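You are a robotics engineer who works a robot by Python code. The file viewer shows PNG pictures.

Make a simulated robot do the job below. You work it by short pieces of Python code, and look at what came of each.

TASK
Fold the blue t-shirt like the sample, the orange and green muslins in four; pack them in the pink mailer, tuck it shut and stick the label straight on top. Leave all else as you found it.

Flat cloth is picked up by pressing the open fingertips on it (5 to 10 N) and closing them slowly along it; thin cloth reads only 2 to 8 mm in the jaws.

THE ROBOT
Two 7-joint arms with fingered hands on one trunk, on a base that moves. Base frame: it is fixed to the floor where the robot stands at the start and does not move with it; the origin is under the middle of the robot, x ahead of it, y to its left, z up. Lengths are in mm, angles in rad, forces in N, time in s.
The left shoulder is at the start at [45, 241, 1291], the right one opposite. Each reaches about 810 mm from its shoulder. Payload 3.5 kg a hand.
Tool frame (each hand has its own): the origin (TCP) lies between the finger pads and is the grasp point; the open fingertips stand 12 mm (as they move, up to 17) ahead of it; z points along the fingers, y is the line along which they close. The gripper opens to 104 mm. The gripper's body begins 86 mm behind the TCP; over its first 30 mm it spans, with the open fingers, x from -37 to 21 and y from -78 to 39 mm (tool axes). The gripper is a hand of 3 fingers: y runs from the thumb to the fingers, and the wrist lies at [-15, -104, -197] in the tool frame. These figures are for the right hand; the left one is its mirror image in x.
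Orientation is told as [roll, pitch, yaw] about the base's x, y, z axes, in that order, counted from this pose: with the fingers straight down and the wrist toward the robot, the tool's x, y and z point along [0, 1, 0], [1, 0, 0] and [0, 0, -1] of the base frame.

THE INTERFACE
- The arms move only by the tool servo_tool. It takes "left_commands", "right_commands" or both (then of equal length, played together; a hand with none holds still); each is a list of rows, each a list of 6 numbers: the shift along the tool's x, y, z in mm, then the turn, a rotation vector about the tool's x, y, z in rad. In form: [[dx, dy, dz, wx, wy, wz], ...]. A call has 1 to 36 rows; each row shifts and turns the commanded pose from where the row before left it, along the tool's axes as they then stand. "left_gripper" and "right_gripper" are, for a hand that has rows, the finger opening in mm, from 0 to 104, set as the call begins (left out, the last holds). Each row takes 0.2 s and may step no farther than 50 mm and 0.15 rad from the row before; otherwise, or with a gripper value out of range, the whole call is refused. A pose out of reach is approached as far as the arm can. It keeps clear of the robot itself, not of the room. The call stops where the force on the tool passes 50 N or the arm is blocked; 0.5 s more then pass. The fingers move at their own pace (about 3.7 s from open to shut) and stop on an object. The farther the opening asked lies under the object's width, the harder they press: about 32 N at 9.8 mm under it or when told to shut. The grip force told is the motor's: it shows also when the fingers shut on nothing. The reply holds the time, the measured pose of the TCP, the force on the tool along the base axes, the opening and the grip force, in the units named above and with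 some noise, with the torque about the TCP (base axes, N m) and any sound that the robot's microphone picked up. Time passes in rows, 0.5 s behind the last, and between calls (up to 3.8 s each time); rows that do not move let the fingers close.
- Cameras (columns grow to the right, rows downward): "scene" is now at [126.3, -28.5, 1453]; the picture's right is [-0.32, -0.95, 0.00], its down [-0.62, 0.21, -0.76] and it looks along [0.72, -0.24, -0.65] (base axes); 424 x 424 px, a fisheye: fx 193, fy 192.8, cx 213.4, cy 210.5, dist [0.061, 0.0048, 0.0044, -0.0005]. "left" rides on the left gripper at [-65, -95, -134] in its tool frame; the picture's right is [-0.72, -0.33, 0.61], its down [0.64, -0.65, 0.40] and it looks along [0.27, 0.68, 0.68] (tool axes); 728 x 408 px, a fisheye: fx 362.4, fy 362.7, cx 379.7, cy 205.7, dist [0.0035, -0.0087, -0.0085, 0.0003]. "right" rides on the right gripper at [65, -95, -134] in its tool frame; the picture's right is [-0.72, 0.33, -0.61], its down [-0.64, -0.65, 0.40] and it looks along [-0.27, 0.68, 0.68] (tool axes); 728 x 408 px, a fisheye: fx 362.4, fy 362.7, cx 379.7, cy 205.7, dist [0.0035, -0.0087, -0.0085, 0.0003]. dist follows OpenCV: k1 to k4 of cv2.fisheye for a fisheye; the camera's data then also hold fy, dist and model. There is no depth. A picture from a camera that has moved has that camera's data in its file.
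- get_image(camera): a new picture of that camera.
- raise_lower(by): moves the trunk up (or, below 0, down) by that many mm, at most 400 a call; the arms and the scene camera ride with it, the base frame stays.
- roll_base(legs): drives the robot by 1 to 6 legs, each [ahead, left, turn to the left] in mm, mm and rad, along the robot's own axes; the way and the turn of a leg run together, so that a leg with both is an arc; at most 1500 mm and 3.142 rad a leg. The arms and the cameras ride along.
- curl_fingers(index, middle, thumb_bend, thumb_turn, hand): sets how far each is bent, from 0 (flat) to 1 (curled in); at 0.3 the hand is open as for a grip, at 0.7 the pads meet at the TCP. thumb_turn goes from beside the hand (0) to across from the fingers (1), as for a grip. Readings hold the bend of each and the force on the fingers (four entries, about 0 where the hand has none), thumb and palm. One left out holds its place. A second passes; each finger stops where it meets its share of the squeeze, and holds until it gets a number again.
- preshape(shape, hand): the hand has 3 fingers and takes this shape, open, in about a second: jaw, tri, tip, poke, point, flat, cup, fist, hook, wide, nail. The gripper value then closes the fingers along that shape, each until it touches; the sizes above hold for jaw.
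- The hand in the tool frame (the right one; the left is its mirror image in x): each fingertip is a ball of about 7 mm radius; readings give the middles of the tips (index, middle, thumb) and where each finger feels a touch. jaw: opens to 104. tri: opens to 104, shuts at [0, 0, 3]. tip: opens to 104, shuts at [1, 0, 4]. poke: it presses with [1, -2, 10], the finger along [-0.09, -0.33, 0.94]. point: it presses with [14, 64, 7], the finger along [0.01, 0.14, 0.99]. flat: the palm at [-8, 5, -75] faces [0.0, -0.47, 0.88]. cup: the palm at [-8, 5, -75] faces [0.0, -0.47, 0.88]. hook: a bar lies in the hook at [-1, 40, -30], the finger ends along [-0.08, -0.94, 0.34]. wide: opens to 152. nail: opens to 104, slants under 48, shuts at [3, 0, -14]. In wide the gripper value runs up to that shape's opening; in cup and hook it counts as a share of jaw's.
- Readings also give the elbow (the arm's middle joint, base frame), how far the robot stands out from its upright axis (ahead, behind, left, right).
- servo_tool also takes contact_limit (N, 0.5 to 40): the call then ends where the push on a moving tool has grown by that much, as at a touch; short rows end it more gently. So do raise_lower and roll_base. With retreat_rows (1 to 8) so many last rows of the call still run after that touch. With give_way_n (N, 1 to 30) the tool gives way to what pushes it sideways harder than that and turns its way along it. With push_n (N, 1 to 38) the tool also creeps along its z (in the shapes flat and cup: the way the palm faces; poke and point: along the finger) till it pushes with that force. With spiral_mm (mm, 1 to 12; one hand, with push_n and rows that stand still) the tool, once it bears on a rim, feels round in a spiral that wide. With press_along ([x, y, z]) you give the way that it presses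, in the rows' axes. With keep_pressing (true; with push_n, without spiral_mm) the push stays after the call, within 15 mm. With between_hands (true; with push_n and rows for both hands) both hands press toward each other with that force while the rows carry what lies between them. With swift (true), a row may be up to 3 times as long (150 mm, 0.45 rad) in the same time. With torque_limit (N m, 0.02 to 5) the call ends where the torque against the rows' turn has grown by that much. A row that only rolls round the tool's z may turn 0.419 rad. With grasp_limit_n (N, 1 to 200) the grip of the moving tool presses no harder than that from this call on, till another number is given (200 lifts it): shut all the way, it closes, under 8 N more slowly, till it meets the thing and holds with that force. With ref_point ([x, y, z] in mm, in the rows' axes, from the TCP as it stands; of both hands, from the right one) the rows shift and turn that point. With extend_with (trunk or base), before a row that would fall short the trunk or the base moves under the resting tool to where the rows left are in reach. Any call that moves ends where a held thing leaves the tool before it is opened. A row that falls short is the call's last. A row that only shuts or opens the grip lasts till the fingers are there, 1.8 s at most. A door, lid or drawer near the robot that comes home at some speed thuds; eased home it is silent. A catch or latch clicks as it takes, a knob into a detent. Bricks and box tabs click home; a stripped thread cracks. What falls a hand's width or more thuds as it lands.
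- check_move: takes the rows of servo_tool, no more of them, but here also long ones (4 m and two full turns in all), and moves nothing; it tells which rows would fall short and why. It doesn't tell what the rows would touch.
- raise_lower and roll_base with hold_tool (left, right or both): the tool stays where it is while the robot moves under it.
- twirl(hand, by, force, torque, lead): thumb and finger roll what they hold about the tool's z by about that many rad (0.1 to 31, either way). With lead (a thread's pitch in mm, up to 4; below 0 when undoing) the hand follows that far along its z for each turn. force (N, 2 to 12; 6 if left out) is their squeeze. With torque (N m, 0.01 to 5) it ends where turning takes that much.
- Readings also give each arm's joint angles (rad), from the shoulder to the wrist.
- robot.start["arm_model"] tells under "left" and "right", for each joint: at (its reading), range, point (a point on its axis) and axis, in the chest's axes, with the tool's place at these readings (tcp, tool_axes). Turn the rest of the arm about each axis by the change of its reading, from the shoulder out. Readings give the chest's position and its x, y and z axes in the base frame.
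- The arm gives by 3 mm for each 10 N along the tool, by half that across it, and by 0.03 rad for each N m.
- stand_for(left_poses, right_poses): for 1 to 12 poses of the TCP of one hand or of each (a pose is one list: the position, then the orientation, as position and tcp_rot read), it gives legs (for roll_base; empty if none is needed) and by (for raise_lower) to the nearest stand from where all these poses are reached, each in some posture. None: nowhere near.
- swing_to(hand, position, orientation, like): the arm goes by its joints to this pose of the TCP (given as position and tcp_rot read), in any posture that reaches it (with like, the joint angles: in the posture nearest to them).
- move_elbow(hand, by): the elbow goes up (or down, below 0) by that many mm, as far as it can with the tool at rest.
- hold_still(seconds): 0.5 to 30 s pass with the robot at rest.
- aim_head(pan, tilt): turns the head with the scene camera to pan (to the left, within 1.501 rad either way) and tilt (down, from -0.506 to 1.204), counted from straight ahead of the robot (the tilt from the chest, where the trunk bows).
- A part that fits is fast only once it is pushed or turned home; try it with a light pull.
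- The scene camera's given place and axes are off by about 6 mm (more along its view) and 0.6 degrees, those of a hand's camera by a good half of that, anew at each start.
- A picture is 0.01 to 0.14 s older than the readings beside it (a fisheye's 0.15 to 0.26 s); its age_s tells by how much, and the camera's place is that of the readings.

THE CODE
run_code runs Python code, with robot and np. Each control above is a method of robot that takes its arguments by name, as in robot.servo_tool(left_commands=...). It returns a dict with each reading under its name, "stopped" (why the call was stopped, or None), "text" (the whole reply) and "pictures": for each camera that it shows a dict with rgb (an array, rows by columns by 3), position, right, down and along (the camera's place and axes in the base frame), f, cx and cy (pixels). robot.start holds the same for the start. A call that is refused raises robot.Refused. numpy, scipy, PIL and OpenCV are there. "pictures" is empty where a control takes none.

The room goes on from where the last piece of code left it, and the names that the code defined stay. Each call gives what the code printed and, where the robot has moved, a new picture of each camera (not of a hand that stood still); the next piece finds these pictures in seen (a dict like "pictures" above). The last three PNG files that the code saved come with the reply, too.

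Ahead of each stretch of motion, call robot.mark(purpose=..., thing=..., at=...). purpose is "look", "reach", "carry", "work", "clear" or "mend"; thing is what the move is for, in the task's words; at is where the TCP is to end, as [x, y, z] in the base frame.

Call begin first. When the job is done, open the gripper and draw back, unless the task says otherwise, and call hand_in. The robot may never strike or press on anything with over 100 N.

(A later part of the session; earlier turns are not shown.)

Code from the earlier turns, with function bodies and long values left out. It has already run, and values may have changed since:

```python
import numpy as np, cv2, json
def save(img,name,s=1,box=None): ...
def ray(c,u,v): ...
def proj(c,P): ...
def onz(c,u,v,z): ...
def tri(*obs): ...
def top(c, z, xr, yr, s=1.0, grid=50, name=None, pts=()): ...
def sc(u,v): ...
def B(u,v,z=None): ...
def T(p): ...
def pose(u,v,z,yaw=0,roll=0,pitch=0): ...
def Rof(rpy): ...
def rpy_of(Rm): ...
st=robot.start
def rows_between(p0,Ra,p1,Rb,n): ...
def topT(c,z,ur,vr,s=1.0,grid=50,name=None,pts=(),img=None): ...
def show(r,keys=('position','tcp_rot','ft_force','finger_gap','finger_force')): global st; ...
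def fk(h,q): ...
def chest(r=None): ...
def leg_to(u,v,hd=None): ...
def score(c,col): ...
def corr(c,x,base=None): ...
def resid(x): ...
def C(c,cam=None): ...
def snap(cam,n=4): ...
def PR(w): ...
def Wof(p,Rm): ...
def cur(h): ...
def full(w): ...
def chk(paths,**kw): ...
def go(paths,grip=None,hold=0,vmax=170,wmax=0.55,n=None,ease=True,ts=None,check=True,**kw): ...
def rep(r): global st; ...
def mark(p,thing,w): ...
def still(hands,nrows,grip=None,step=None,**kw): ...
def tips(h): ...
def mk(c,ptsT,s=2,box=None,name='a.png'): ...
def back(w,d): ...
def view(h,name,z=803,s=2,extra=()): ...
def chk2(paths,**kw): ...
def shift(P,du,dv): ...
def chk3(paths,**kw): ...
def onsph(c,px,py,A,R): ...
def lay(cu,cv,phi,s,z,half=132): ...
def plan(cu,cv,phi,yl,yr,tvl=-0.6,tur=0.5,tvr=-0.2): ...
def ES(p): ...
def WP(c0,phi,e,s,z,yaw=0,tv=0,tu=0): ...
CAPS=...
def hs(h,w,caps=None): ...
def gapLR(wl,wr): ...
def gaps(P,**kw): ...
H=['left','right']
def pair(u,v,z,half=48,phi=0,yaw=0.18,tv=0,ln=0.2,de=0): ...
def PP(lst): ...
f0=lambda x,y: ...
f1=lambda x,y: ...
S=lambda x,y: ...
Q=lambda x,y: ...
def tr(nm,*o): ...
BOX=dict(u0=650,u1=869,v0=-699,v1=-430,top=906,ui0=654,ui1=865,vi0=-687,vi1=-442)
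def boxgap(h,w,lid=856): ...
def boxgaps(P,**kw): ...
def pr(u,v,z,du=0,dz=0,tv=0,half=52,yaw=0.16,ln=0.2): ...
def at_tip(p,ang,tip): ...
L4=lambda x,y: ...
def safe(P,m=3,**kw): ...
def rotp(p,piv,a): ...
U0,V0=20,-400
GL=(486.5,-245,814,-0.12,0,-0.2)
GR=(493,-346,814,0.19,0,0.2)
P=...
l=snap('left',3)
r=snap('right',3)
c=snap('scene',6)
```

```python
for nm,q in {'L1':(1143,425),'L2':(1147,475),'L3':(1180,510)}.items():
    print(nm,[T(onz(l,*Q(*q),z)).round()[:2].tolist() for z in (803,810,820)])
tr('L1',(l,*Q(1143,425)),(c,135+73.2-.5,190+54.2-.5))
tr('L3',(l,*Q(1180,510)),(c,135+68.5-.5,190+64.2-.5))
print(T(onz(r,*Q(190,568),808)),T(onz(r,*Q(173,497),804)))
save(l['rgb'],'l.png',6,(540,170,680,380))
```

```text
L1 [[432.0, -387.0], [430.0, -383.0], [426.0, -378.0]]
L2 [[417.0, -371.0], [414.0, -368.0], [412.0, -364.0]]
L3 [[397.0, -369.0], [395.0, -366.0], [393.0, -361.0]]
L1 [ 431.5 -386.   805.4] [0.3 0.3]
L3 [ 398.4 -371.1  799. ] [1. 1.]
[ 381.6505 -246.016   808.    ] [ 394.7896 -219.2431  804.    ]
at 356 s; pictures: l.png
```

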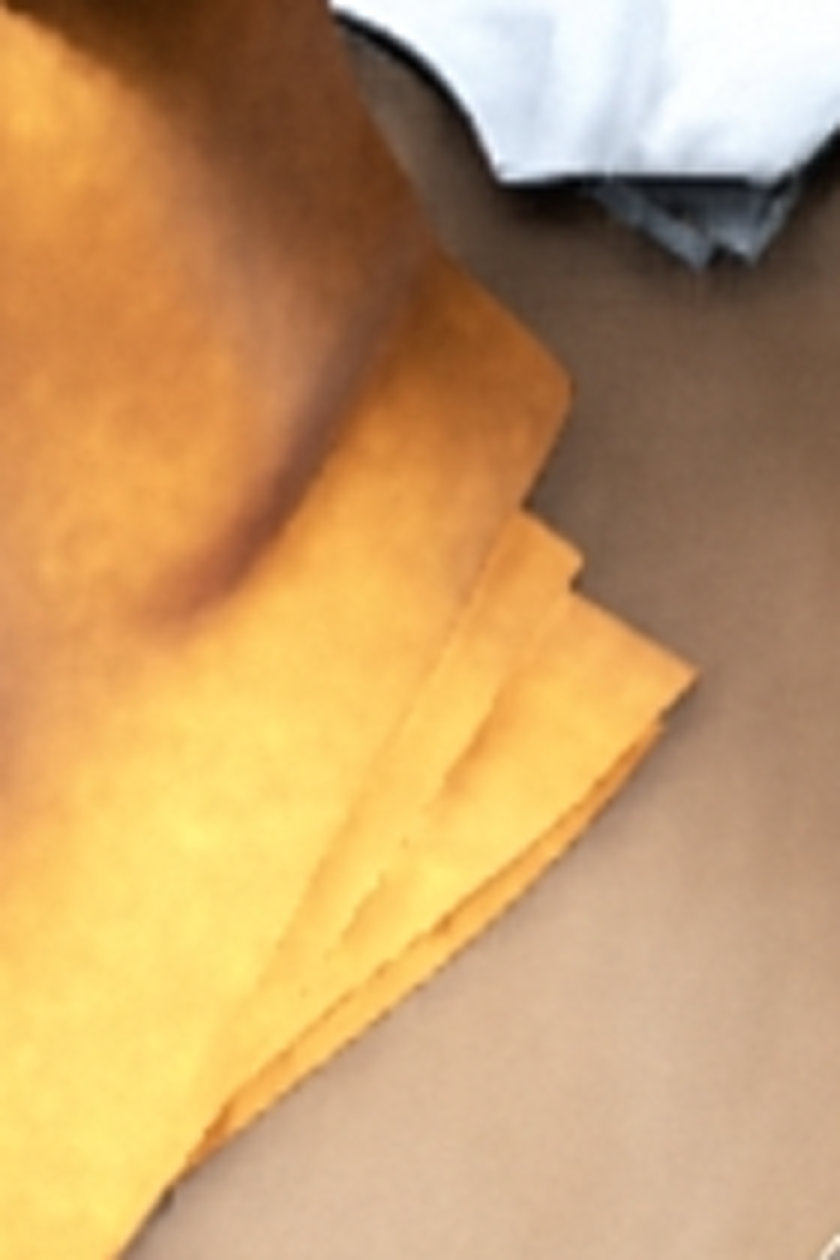

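```python
b=T(np.r_[st['robot x, y, heading'][:2],0]); U1,V1=148,-525
tu_,tv_=700+b[0]-U1,-560+b[1]-V1
P=PP([pr(480,-310,985,-2,0,-0.2,52),pr(530,-370,1060,0,0,-0.35,52),pr(tu_,tv_,1078,0,0,-0.38,52)])
print(gaps(P),chk3(P))
mark('carry','orange muslin',(700,-612,1078))
go(P,vmax=150)
rep(robot.roll_base(legs=[leg_to(U1,V1)]))
l=snap('left',1)
l=snap('left',3); save(l['rgb'],'l.png',1.8); r=snap('right',3); save(r['rgb'],'r.png',1.8)
c=snap('scene',6); save(c['rgb'],'s.png',7,(155,115,295,245))
```

```text
[17, 17, 16, 16, 16, 16, 16, 16, 16, 16, 16] ok
  l [ 568.4 -388.8 1077.7] ang[-0.16 -0.38 -0.19] F[-0.8  1.4  0.1] gap 0.0 gf 12.7 ff [0.0, 0.0, 0.1]
  r [ 566.9 -493.1 1077.3] ang[ 0.16 -0.38  0.2 ] F[ 1.  -0.1 -0.2] gap 0.0 gf 12.8 ff [0.1, 0.0, 0.0]
  l [ 701.7 -509.7 1077.3] ang[-0.16 -0.38 -0.19] F[-0.3  0.6 -0.3] gap 0.0 gf 12.7 ff [0.1, 0.0, 0.0]
  r [ 699.9 -613.8 1077. ] ang[ 0.15 -0.38  0.2 ] F[ 1.5 -0.6  0. ] gap 0.0 gf 12.8 ff [0.0, 0.0, 0.0]
at 364 s; pictures: scene, right, left, l.png, r.png, s.png
```

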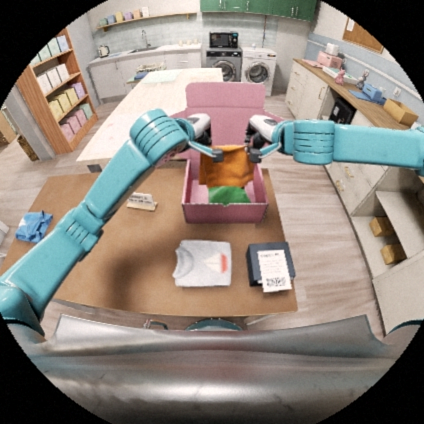

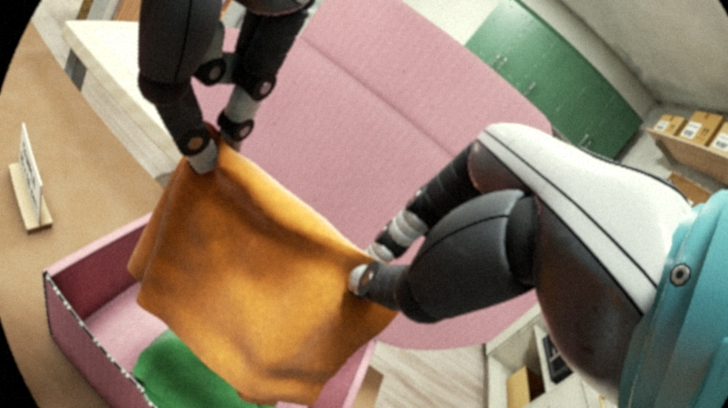

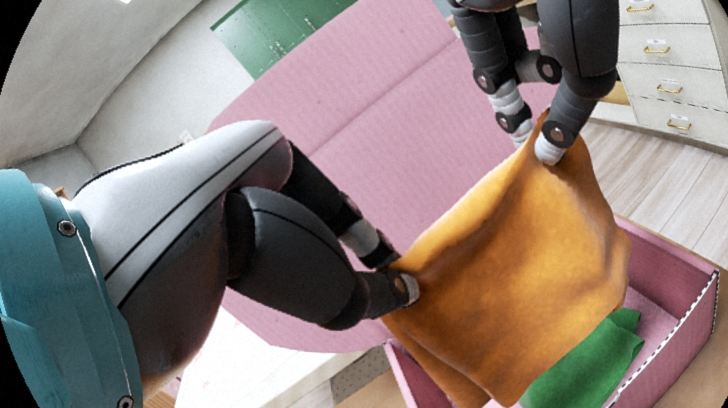

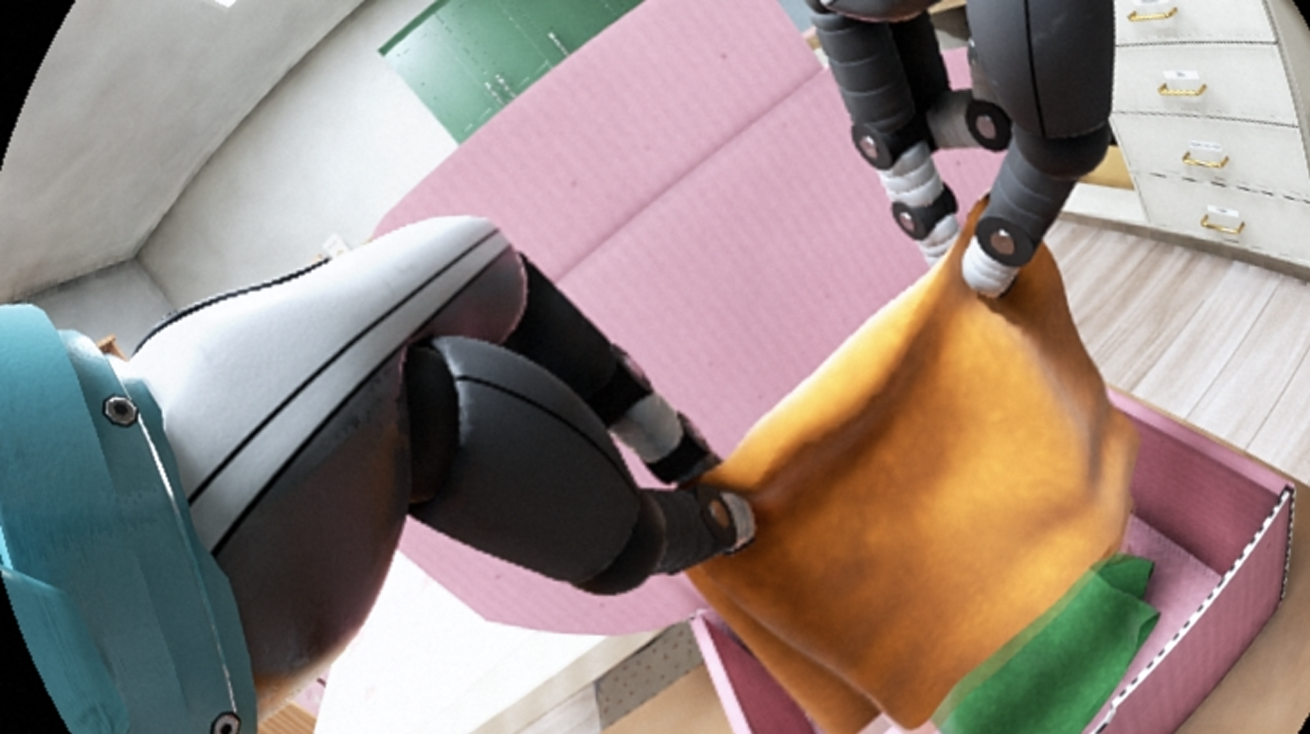

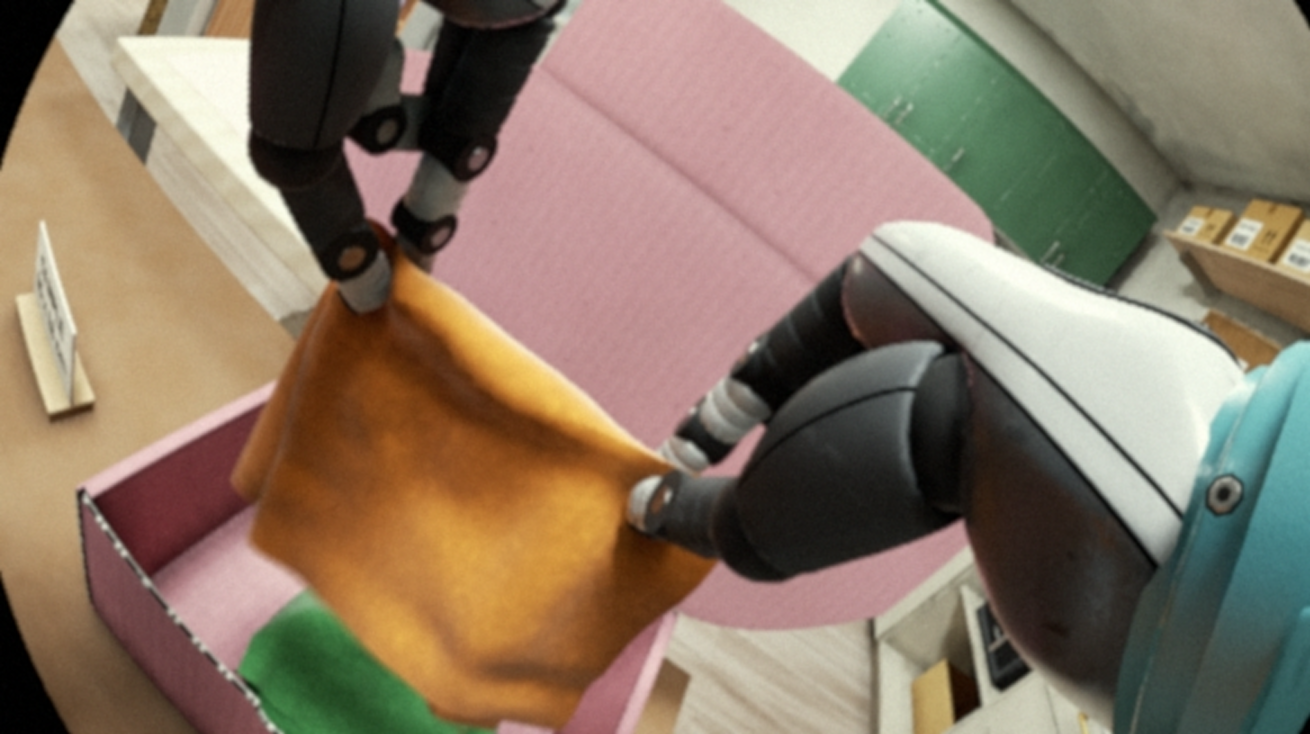

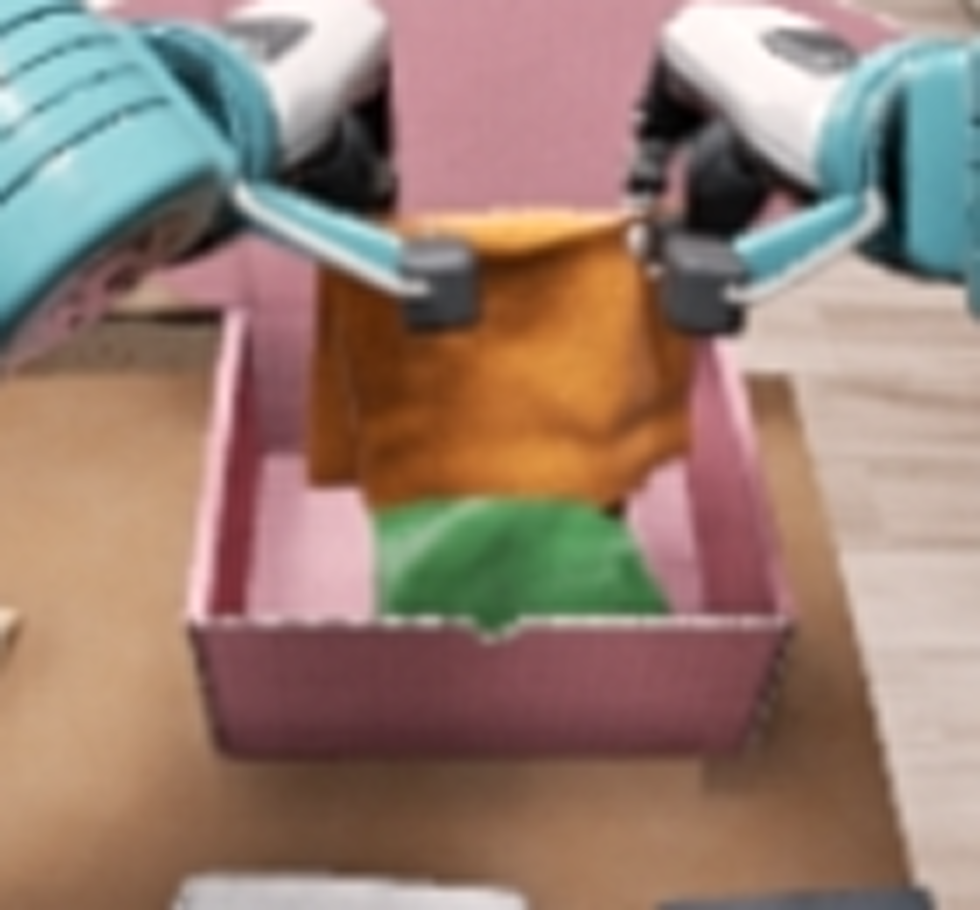

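```python
l=snap('left',3); save(l['rgb'],'l.png',1.8); r=snap('right',3); save(r['rgb'],'r.png',1.8)
c=snap('scene',6); save(c['rgb'],'s.png',7,(155,115,295,245))
```

```text
at 364 s; pictures: l.png, r.png, s.png
```

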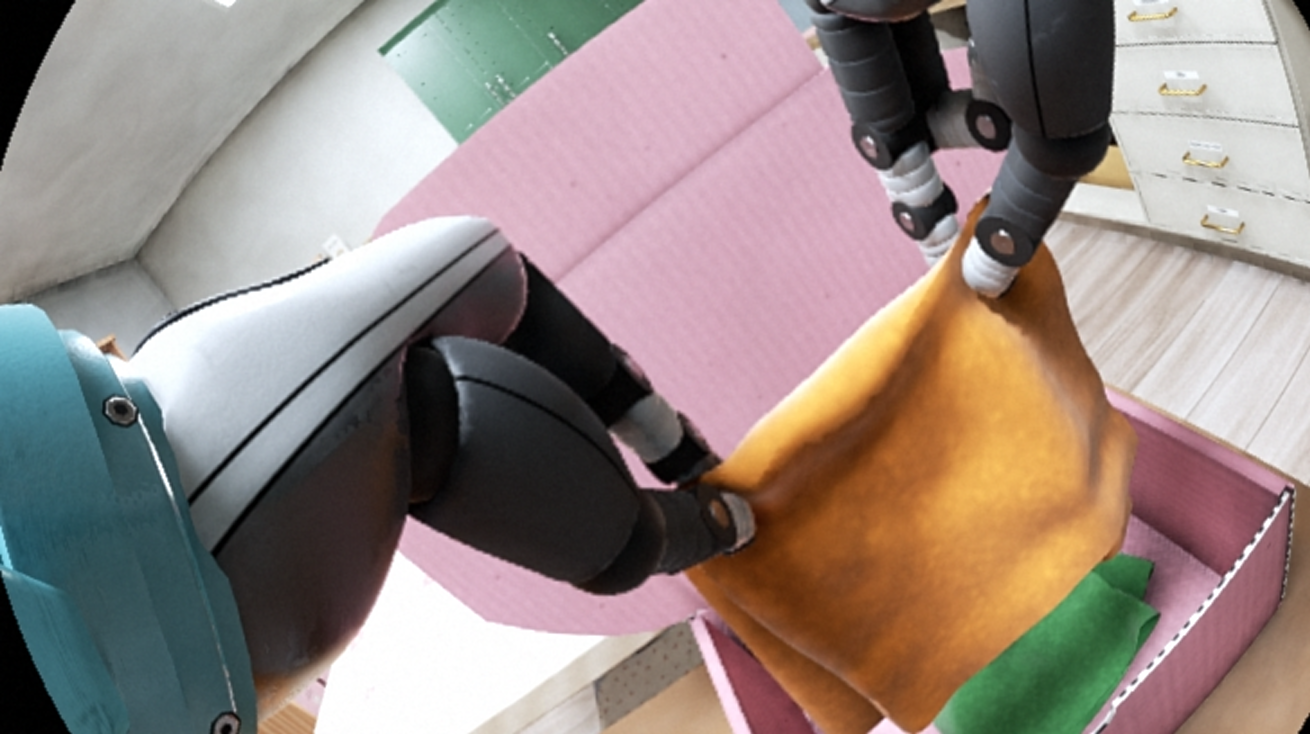

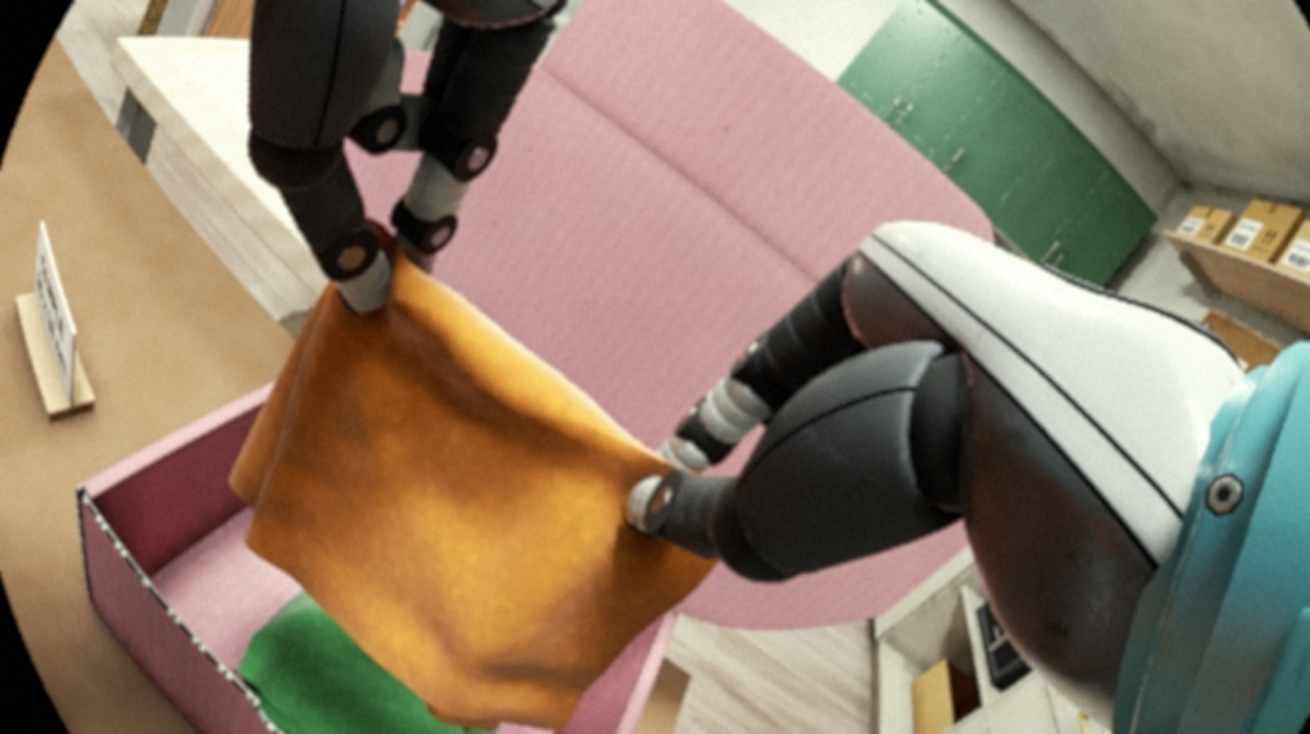

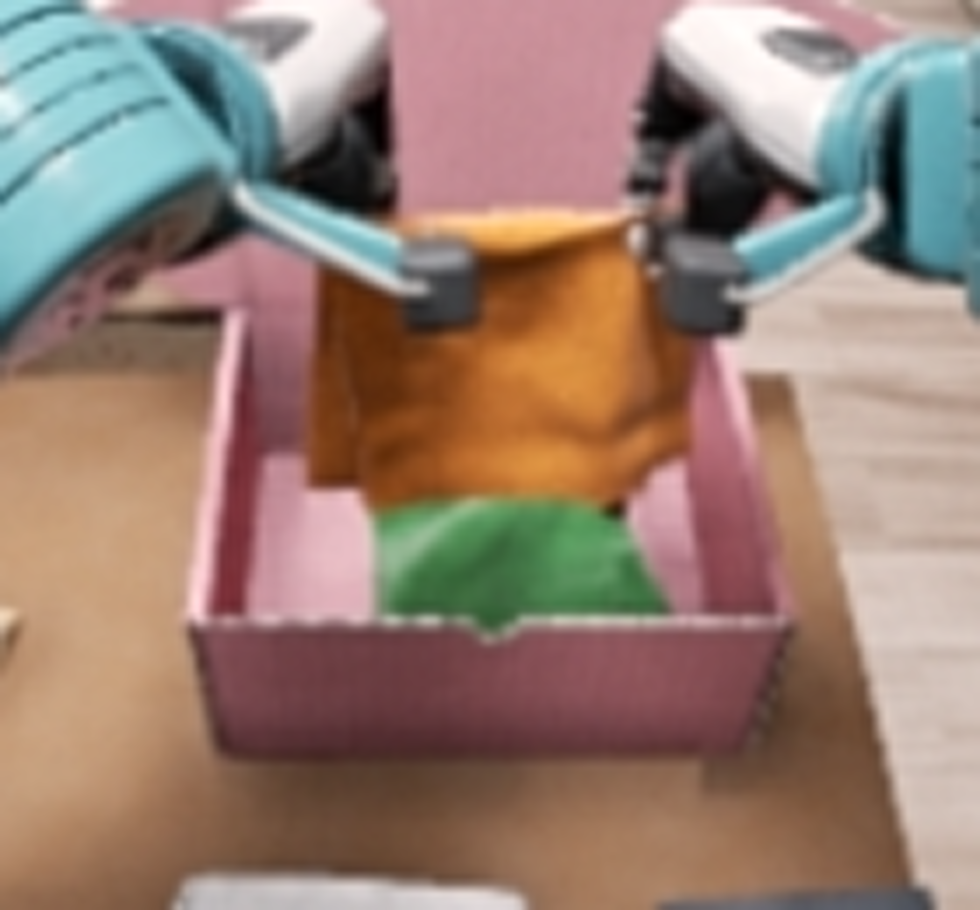

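```python
S7=lambda x,y:(155+x/7-.5,115+y/7-.5)
tr('upper left',(l,*Q(915,730)),(r,*Q(247,545)),(c,*S7(370,503)))
tr('lower left',(r,*Q(230,487)),(c,*S7(308,485)))
tr('L1 right',(l,*Q(1137,440)),(r,*Q(560,729)),(c,*S7(688,457)))
tr('low right',(l,*Q(1112,556)),(r,*Q(440,720)),(c,*S7(615,503)))
tr('front R',(l,*Q(1293,487)),(c,*S7(793,623)))
tr('front L',(r,*Q(81,490)),(c,*S7(191,623)))
tr('back L',(l,*Q(693,618)),(c,*S7(226,310)))
print(T(onz(l,*Q(1293,487),906)),T(onz(r,*Q(81,490),906)),T(onz(l,*Q(693,618),906)),T(onz(r,*Q(677,612),906)))
```

```text
upper left [ 679.9 -508.9  948.8] [1.  3.3 2.4]
lower left [ 696.7 -481.7  942.3] [2.8 2.8]
L1 right [ 699.1 -646.   961.9] [0.8 1.4 1.5]
low right [ 678.6 -608.8  950.3] [3.6 2.2 3.9]
front R [ 647.9 -693.5  910.9] [0.1 0.1]
front L [ 647.2 -430.   910.8] [0.7 0.7]
back L [ 880.5 -422.4  895.3] [0.9 0.9]
[ 649.7848 -696.6998  906.    ] [ 648.3681 -427.7016  906.    ] [ 866.2178 -427.1563  906.    ] [ 867.0189 -695.2944  906.    ]
at 364 s; pictures: none, as the robot has not moved
```

```python
BOX.update(u0=649,ui0=653,ui1=861,u1=866,vi0=-685,vi1=-438,v0=-696,v1=-428)
V=-560
P=PP([pr(700,V,1005,0,0,-0.22,52),pr(699,V,952,0,0,-0.1,52),pr(742,V,921,0,0,-0.03,52),pr(784,V,882,0,0,0.0,52),pr(801,V,854,0,0,0.0,52)])
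print(gaps(P),chk3(P)); safe(P)
mark('carry','orange muslin',P['right'][-1][:3])
go(P,vmax=105)
l=snap('left',3); save(l['rgb'],'l.png',1.8); r=snap('right',3); save(r['rgb'],'r.png',1.8)
topT(r,815,(630,880),(-710,-420),3,grid=20,name='t.png')
```

```text
[15, 15, 16, 16, 16, 16, 16, 16, 16, 16, 16] ok
{'left': {'front': 41, 'back': 15, 'L': 27, 'R': 160, 'lid': 10}, 'right': {'front': 41, 'back': 15, 'L': 158, 'R': 29, 'lid': 10}}
  l [ 800.4 -507.9  854.5] ang[-0.16  0.   -0.2 ] F[-0.4  1.1  0.5] gap 0.0 gf 13.3 ff [0.0, 0.0, 0.0]
  r [ 799.9 -611.6  853.7] ang[ 0.16 -0.    0.2 ] F[0.6 0.6 0.3] gap 0.0 gf 12.8 ff [0.0, 0.0, 0.0]
at 368 s; pictures: scene, right, left, l.png, r.png, t.png
```

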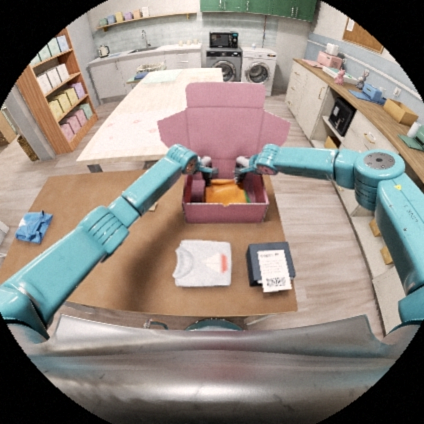

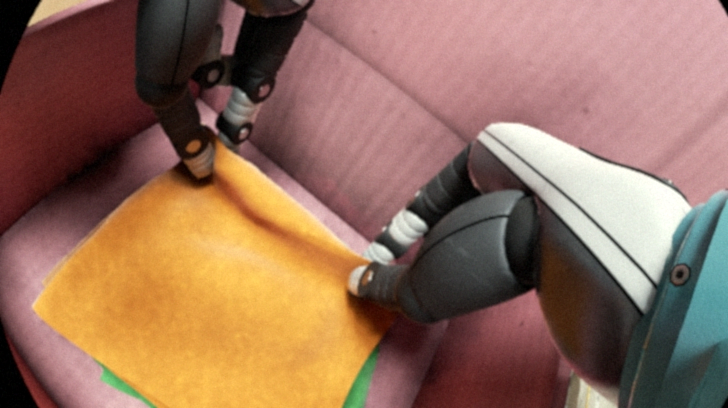

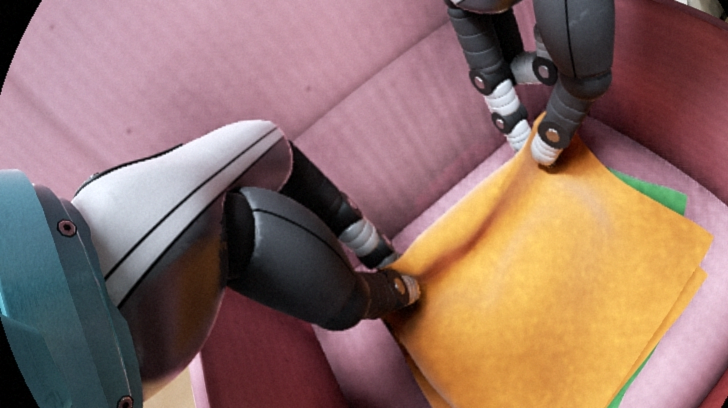

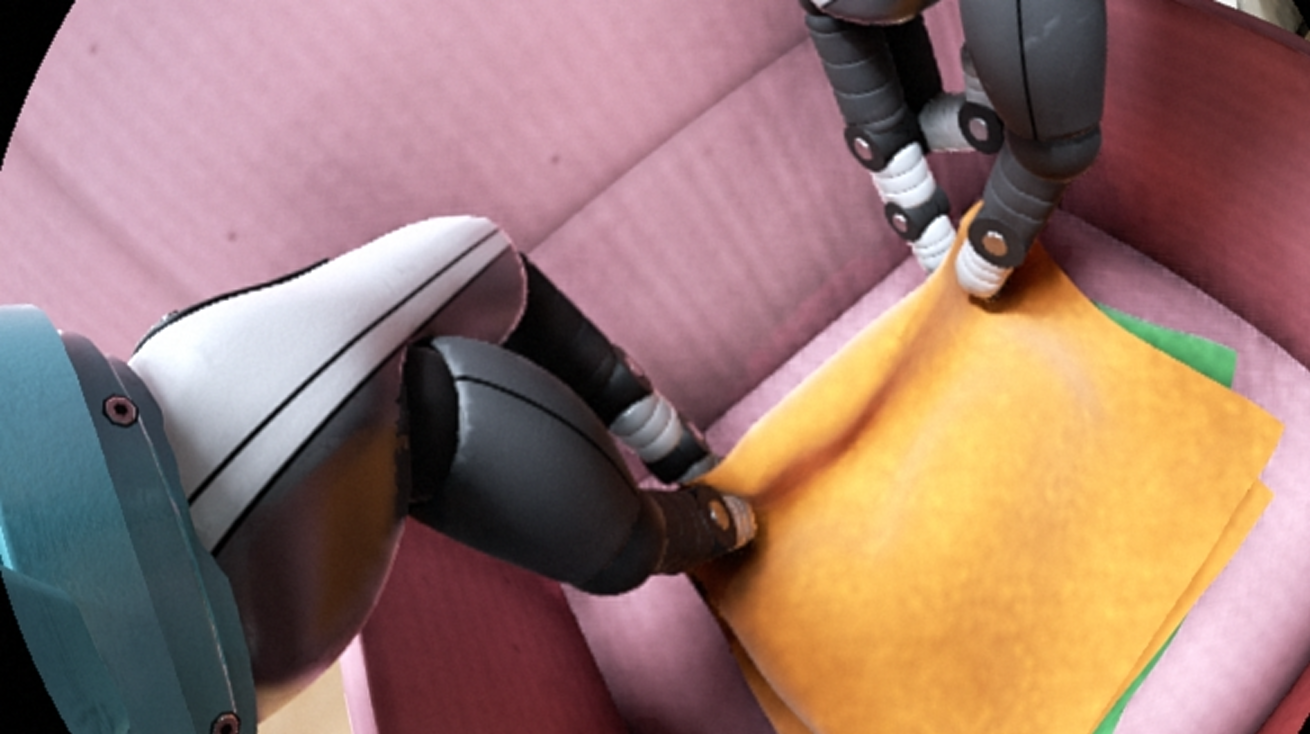

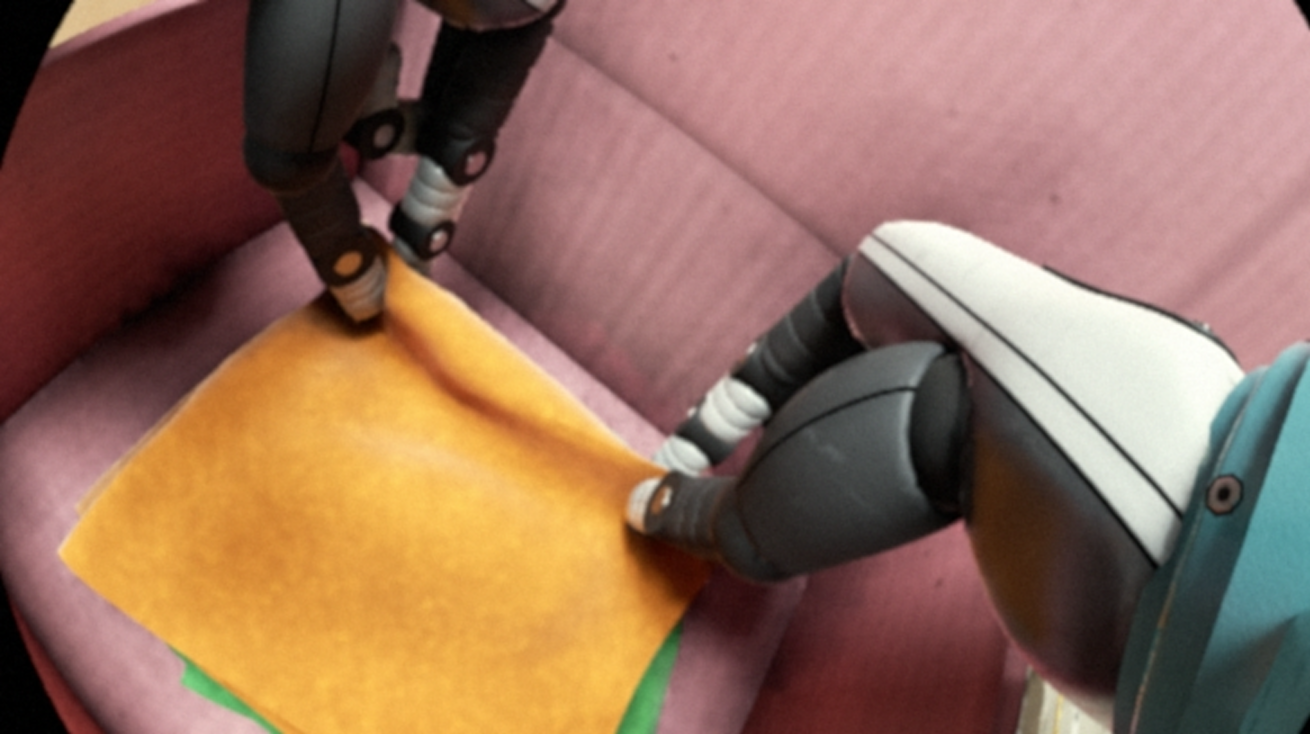

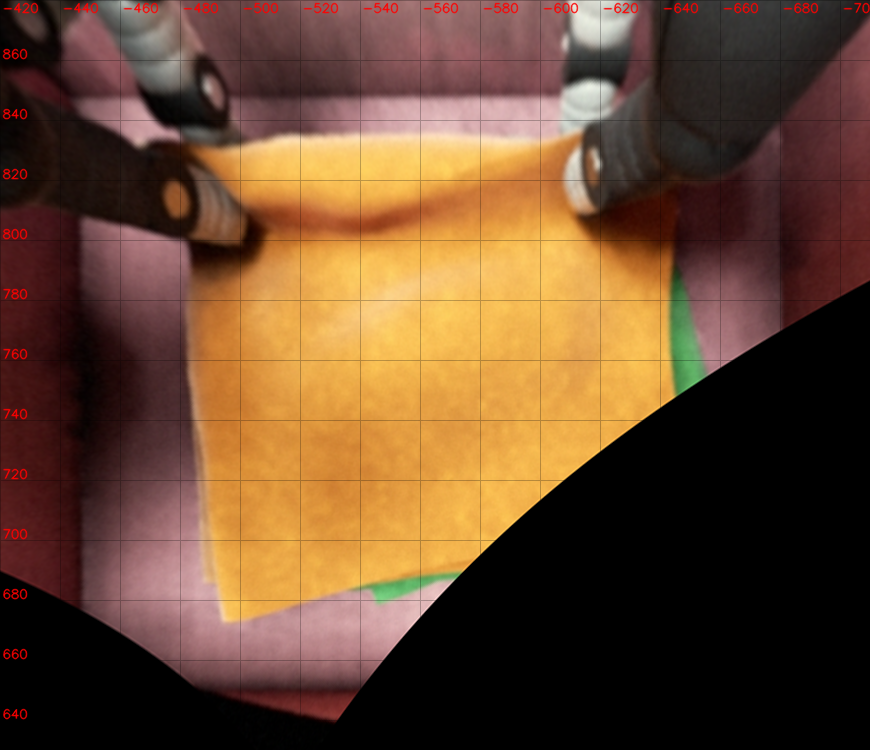

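```python
import inspect
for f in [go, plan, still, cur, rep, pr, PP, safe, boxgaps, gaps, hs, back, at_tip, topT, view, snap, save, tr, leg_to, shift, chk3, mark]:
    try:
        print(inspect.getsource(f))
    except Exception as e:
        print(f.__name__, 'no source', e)
print(BOX)
print(cur('left'),cur('right'))
```

```text
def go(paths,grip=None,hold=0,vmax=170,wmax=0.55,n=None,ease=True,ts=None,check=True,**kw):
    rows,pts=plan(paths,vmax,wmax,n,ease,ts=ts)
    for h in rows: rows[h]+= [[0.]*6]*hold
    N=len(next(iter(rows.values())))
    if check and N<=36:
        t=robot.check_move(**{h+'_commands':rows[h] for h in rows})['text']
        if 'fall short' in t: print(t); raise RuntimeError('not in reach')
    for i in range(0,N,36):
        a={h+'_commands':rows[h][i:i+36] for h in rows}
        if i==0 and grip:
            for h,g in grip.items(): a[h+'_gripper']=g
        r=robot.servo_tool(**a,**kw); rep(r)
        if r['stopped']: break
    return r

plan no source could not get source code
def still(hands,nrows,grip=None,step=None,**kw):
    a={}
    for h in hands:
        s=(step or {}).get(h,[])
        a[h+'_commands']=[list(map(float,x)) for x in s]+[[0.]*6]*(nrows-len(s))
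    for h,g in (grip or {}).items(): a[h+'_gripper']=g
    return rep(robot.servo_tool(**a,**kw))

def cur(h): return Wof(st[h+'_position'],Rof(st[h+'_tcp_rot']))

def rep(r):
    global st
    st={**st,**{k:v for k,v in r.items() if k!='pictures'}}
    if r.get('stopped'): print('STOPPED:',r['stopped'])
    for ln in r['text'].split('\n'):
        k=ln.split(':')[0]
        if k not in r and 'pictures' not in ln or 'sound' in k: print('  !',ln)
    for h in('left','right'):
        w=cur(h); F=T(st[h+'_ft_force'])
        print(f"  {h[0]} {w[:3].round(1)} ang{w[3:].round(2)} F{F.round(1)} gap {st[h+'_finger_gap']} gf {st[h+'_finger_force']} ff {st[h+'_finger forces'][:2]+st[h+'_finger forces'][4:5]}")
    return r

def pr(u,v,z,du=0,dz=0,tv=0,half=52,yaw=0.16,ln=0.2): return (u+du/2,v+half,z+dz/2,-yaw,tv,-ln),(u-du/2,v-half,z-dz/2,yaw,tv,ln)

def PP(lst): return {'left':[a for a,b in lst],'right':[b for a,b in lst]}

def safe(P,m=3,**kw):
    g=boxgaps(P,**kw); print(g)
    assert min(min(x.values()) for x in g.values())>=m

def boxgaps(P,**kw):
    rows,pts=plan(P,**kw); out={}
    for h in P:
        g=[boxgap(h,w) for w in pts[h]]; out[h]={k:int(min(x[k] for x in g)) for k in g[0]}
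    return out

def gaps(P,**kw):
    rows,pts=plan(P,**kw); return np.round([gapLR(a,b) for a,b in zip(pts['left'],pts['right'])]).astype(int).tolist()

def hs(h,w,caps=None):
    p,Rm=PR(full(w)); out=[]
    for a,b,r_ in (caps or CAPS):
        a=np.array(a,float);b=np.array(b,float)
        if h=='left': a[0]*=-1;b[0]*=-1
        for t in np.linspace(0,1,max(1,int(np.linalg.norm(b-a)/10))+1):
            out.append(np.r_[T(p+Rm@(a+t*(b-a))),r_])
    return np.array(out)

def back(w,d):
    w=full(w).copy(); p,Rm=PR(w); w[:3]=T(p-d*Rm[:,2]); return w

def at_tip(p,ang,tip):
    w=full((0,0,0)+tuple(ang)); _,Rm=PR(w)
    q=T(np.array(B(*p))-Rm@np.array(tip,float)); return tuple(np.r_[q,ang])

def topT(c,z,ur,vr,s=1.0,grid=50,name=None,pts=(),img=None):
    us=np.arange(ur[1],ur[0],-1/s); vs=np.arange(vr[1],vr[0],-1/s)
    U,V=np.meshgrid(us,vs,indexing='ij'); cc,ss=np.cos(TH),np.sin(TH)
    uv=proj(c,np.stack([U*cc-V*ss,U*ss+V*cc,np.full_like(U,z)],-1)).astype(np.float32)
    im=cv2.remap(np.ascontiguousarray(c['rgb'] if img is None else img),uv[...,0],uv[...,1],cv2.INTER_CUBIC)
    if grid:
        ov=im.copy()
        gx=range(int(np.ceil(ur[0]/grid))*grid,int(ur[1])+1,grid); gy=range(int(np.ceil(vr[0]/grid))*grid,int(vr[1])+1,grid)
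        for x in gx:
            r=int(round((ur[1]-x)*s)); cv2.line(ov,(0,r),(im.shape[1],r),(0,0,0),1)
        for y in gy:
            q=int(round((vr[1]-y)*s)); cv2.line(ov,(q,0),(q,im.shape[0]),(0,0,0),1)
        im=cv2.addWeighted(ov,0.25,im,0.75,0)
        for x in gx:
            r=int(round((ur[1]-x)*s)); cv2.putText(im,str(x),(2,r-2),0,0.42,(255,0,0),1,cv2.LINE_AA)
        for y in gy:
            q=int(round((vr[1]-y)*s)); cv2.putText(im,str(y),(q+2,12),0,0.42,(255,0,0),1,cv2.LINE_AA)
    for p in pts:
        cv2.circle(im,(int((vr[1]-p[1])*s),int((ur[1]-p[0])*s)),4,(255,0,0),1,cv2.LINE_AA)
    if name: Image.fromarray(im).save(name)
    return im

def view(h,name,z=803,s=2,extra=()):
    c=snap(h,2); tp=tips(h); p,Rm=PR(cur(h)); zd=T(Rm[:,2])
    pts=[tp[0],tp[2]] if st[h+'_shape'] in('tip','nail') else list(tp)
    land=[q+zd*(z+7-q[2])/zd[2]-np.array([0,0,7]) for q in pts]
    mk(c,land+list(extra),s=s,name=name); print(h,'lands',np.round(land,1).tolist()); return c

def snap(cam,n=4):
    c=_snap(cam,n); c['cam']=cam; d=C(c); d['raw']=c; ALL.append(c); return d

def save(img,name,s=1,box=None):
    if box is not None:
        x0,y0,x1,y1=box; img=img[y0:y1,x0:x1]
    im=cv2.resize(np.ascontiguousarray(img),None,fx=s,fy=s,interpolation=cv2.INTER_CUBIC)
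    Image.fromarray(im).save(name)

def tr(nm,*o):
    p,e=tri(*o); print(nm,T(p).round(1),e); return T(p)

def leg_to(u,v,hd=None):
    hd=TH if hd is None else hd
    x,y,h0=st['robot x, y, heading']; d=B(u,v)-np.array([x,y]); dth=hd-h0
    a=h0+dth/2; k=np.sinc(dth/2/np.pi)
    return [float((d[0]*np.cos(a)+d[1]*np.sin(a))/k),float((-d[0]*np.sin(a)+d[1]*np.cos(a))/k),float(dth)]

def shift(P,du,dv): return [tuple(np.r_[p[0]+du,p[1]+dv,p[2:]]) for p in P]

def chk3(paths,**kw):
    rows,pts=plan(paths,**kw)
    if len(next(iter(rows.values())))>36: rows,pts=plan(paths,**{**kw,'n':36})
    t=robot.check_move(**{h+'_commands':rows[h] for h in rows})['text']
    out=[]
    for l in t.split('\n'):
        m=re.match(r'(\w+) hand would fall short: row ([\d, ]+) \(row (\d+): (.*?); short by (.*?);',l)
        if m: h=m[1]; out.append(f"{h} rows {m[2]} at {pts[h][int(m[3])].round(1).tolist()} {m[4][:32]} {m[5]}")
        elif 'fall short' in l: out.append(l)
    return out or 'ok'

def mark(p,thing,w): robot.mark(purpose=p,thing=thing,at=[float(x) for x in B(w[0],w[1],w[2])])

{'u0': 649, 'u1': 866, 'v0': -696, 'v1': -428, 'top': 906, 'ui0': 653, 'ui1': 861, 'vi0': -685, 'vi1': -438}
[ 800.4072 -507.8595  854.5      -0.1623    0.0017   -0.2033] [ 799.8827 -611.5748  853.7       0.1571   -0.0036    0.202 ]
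at 368 s; pictures: none, as the robot has not moved
```

```python
c=snap('scene',4); save(c['rgb'],'s.png',2.4)
cl=snap('left',2); save(cl['rgb'],'l.png',1.5)
cr=snap('right',2); save(cr['rgb'],'r.png',1.5)
print(tips('left'),tips('right'))
print({k:v for k,v in st.items() if k!='text'})
print(CAPS)
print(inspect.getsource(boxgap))
```

```text
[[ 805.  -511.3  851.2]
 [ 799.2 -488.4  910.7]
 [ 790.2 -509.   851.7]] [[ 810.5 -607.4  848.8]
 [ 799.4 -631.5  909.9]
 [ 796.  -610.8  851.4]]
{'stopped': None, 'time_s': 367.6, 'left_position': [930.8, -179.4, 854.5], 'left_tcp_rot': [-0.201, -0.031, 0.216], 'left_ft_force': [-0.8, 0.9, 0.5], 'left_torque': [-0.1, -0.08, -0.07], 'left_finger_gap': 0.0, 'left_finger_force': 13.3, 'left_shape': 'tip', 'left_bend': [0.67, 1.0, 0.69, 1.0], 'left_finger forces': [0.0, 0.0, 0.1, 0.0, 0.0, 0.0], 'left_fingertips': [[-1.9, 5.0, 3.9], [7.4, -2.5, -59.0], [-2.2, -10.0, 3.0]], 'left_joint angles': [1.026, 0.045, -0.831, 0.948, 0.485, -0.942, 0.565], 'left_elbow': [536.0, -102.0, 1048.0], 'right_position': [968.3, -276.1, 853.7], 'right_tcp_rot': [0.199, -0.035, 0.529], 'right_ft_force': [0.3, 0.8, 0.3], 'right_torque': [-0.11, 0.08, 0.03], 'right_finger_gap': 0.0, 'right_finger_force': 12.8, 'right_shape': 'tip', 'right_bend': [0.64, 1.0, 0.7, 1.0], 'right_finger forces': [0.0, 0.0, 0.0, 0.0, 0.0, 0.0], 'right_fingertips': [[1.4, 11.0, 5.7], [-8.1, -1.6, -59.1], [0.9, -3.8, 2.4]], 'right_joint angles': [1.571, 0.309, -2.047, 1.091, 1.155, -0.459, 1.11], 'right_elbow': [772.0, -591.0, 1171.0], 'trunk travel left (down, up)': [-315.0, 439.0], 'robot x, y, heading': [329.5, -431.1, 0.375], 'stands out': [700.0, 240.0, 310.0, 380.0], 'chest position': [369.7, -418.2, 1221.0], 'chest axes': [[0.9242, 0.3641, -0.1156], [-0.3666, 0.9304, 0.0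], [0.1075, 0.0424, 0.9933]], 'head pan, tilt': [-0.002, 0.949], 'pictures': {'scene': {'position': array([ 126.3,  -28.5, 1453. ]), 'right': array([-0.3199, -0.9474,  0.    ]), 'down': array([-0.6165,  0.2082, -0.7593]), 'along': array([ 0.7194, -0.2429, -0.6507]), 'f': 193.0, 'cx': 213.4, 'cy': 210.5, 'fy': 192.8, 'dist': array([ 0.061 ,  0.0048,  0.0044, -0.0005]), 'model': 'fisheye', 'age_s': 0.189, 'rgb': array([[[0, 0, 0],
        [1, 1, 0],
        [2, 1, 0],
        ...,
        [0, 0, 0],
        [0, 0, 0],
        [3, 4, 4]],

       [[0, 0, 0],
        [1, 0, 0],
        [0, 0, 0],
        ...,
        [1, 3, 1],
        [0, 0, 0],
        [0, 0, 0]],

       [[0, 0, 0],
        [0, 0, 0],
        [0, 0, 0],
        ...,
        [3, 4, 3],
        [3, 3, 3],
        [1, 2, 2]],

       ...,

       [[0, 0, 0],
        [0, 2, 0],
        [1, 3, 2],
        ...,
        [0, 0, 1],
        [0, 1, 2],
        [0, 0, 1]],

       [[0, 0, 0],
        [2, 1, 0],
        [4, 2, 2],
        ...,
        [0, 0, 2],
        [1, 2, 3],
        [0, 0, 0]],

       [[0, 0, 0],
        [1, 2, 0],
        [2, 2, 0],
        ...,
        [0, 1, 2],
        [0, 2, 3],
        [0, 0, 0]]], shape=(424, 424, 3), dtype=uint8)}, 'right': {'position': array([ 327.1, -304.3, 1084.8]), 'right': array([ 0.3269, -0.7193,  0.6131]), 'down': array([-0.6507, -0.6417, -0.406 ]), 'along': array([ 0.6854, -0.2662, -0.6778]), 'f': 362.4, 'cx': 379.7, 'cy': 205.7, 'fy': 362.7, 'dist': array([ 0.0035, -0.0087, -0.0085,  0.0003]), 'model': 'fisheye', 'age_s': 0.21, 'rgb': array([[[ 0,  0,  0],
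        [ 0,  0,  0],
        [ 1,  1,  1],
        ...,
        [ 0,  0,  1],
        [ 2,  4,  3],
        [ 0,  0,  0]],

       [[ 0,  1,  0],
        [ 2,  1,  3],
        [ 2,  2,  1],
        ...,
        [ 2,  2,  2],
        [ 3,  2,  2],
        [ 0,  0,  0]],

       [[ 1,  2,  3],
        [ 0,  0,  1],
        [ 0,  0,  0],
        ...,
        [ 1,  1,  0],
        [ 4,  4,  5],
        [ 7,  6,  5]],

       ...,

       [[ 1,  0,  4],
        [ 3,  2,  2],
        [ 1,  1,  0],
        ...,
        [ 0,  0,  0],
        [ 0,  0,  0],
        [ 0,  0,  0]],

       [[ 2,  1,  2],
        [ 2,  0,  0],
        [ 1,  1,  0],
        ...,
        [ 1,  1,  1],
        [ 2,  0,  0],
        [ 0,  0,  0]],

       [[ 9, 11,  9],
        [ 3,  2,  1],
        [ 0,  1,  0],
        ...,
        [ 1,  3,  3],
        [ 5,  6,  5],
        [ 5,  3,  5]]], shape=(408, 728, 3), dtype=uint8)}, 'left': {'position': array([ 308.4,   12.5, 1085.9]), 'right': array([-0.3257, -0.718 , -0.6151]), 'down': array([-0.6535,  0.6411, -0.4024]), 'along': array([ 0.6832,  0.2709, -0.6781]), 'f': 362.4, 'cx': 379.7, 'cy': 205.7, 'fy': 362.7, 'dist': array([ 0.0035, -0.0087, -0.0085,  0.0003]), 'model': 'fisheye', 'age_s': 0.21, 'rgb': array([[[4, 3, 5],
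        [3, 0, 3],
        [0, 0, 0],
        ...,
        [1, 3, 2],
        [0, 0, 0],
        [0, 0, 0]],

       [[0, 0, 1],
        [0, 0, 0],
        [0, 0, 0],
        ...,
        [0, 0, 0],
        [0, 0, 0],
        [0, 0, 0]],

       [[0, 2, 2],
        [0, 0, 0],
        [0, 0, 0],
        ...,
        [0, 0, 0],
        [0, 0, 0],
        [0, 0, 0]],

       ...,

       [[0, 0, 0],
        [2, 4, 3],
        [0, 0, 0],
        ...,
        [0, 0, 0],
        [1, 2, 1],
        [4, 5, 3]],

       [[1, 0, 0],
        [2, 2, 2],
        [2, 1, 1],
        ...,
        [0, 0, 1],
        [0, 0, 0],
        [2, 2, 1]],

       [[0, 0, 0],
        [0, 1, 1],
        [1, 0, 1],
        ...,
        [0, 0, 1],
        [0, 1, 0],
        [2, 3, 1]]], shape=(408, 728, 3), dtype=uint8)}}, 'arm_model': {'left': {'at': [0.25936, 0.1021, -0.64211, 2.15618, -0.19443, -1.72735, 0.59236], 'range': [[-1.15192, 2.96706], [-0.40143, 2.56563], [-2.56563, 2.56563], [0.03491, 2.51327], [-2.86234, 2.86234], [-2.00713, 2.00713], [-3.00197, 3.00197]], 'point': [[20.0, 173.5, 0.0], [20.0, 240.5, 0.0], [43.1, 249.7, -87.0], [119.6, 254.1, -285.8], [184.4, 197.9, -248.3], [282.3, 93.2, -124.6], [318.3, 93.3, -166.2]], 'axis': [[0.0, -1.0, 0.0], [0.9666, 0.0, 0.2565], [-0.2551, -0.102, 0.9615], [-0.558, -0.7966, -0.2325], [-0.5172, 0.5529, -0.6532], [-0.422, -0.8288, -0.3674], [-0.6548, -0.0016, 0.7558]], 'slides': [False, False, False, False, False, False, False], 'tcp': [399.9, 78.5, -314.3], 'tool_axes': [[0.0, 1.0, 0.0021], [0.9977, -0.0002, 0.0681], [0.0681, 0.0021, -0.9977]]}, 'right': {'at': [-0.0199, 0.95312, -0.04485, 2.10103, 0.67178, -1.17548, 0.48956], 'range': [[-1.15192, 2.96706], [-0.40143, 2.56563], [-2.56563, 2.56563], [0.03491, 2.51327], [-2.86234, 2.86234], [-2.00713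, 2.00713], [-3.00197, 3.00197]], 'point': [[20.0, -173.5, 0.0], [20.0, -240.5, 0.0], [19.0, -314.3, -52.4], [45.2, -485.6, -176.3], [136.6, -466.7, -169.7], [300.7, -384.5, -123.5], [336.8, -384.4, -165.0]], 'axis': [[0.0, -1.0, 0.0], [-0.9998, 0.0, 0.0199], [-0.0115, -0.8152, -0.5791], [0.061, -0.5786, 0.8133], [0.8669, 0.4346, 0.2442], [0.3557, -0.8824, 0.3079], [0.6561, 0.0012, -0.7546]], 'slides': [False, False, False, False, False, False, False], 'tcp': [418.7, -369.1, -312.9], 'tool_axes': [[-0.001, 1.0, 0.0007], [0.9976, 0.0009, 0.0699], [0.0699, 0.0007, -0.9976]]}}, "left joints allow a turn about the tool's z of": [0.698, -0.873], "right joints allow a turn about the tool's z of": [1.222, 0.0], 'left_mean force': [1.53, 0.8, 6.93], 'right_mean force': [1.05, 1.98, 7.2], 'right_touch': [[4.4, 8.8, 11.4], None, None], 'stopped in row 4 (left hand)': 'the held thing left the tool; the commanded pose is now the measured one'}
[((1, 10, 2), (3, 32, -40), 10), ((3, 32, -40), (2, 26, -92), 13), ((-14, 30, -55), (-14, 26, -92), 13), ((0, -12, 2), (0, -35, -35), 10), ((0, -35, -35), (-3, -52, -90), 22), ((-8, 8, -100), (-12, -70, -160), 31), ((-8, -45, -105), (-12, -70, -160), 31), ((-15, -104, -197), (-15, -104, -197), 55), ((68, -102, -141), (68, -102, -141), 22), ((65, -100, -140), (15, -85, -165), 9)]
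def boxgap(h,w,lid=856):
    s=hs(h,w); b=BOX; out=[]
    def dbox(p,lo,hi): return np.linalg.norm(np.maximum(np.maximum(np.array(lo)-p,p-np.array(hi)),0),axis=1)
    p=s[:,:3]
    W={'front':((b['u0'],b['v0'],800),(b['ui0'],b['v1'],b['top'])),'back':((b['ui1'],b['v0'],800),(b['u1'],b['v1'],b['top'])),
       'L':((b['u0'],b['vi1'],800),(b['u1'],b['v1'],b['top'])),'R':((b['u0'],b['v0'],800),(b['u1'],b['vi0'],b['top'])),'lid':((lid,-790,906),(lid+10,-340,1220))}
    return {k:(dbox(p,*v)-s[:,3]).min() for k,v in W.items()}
at 368 s; pictures: s.png, l.png, r.png
```

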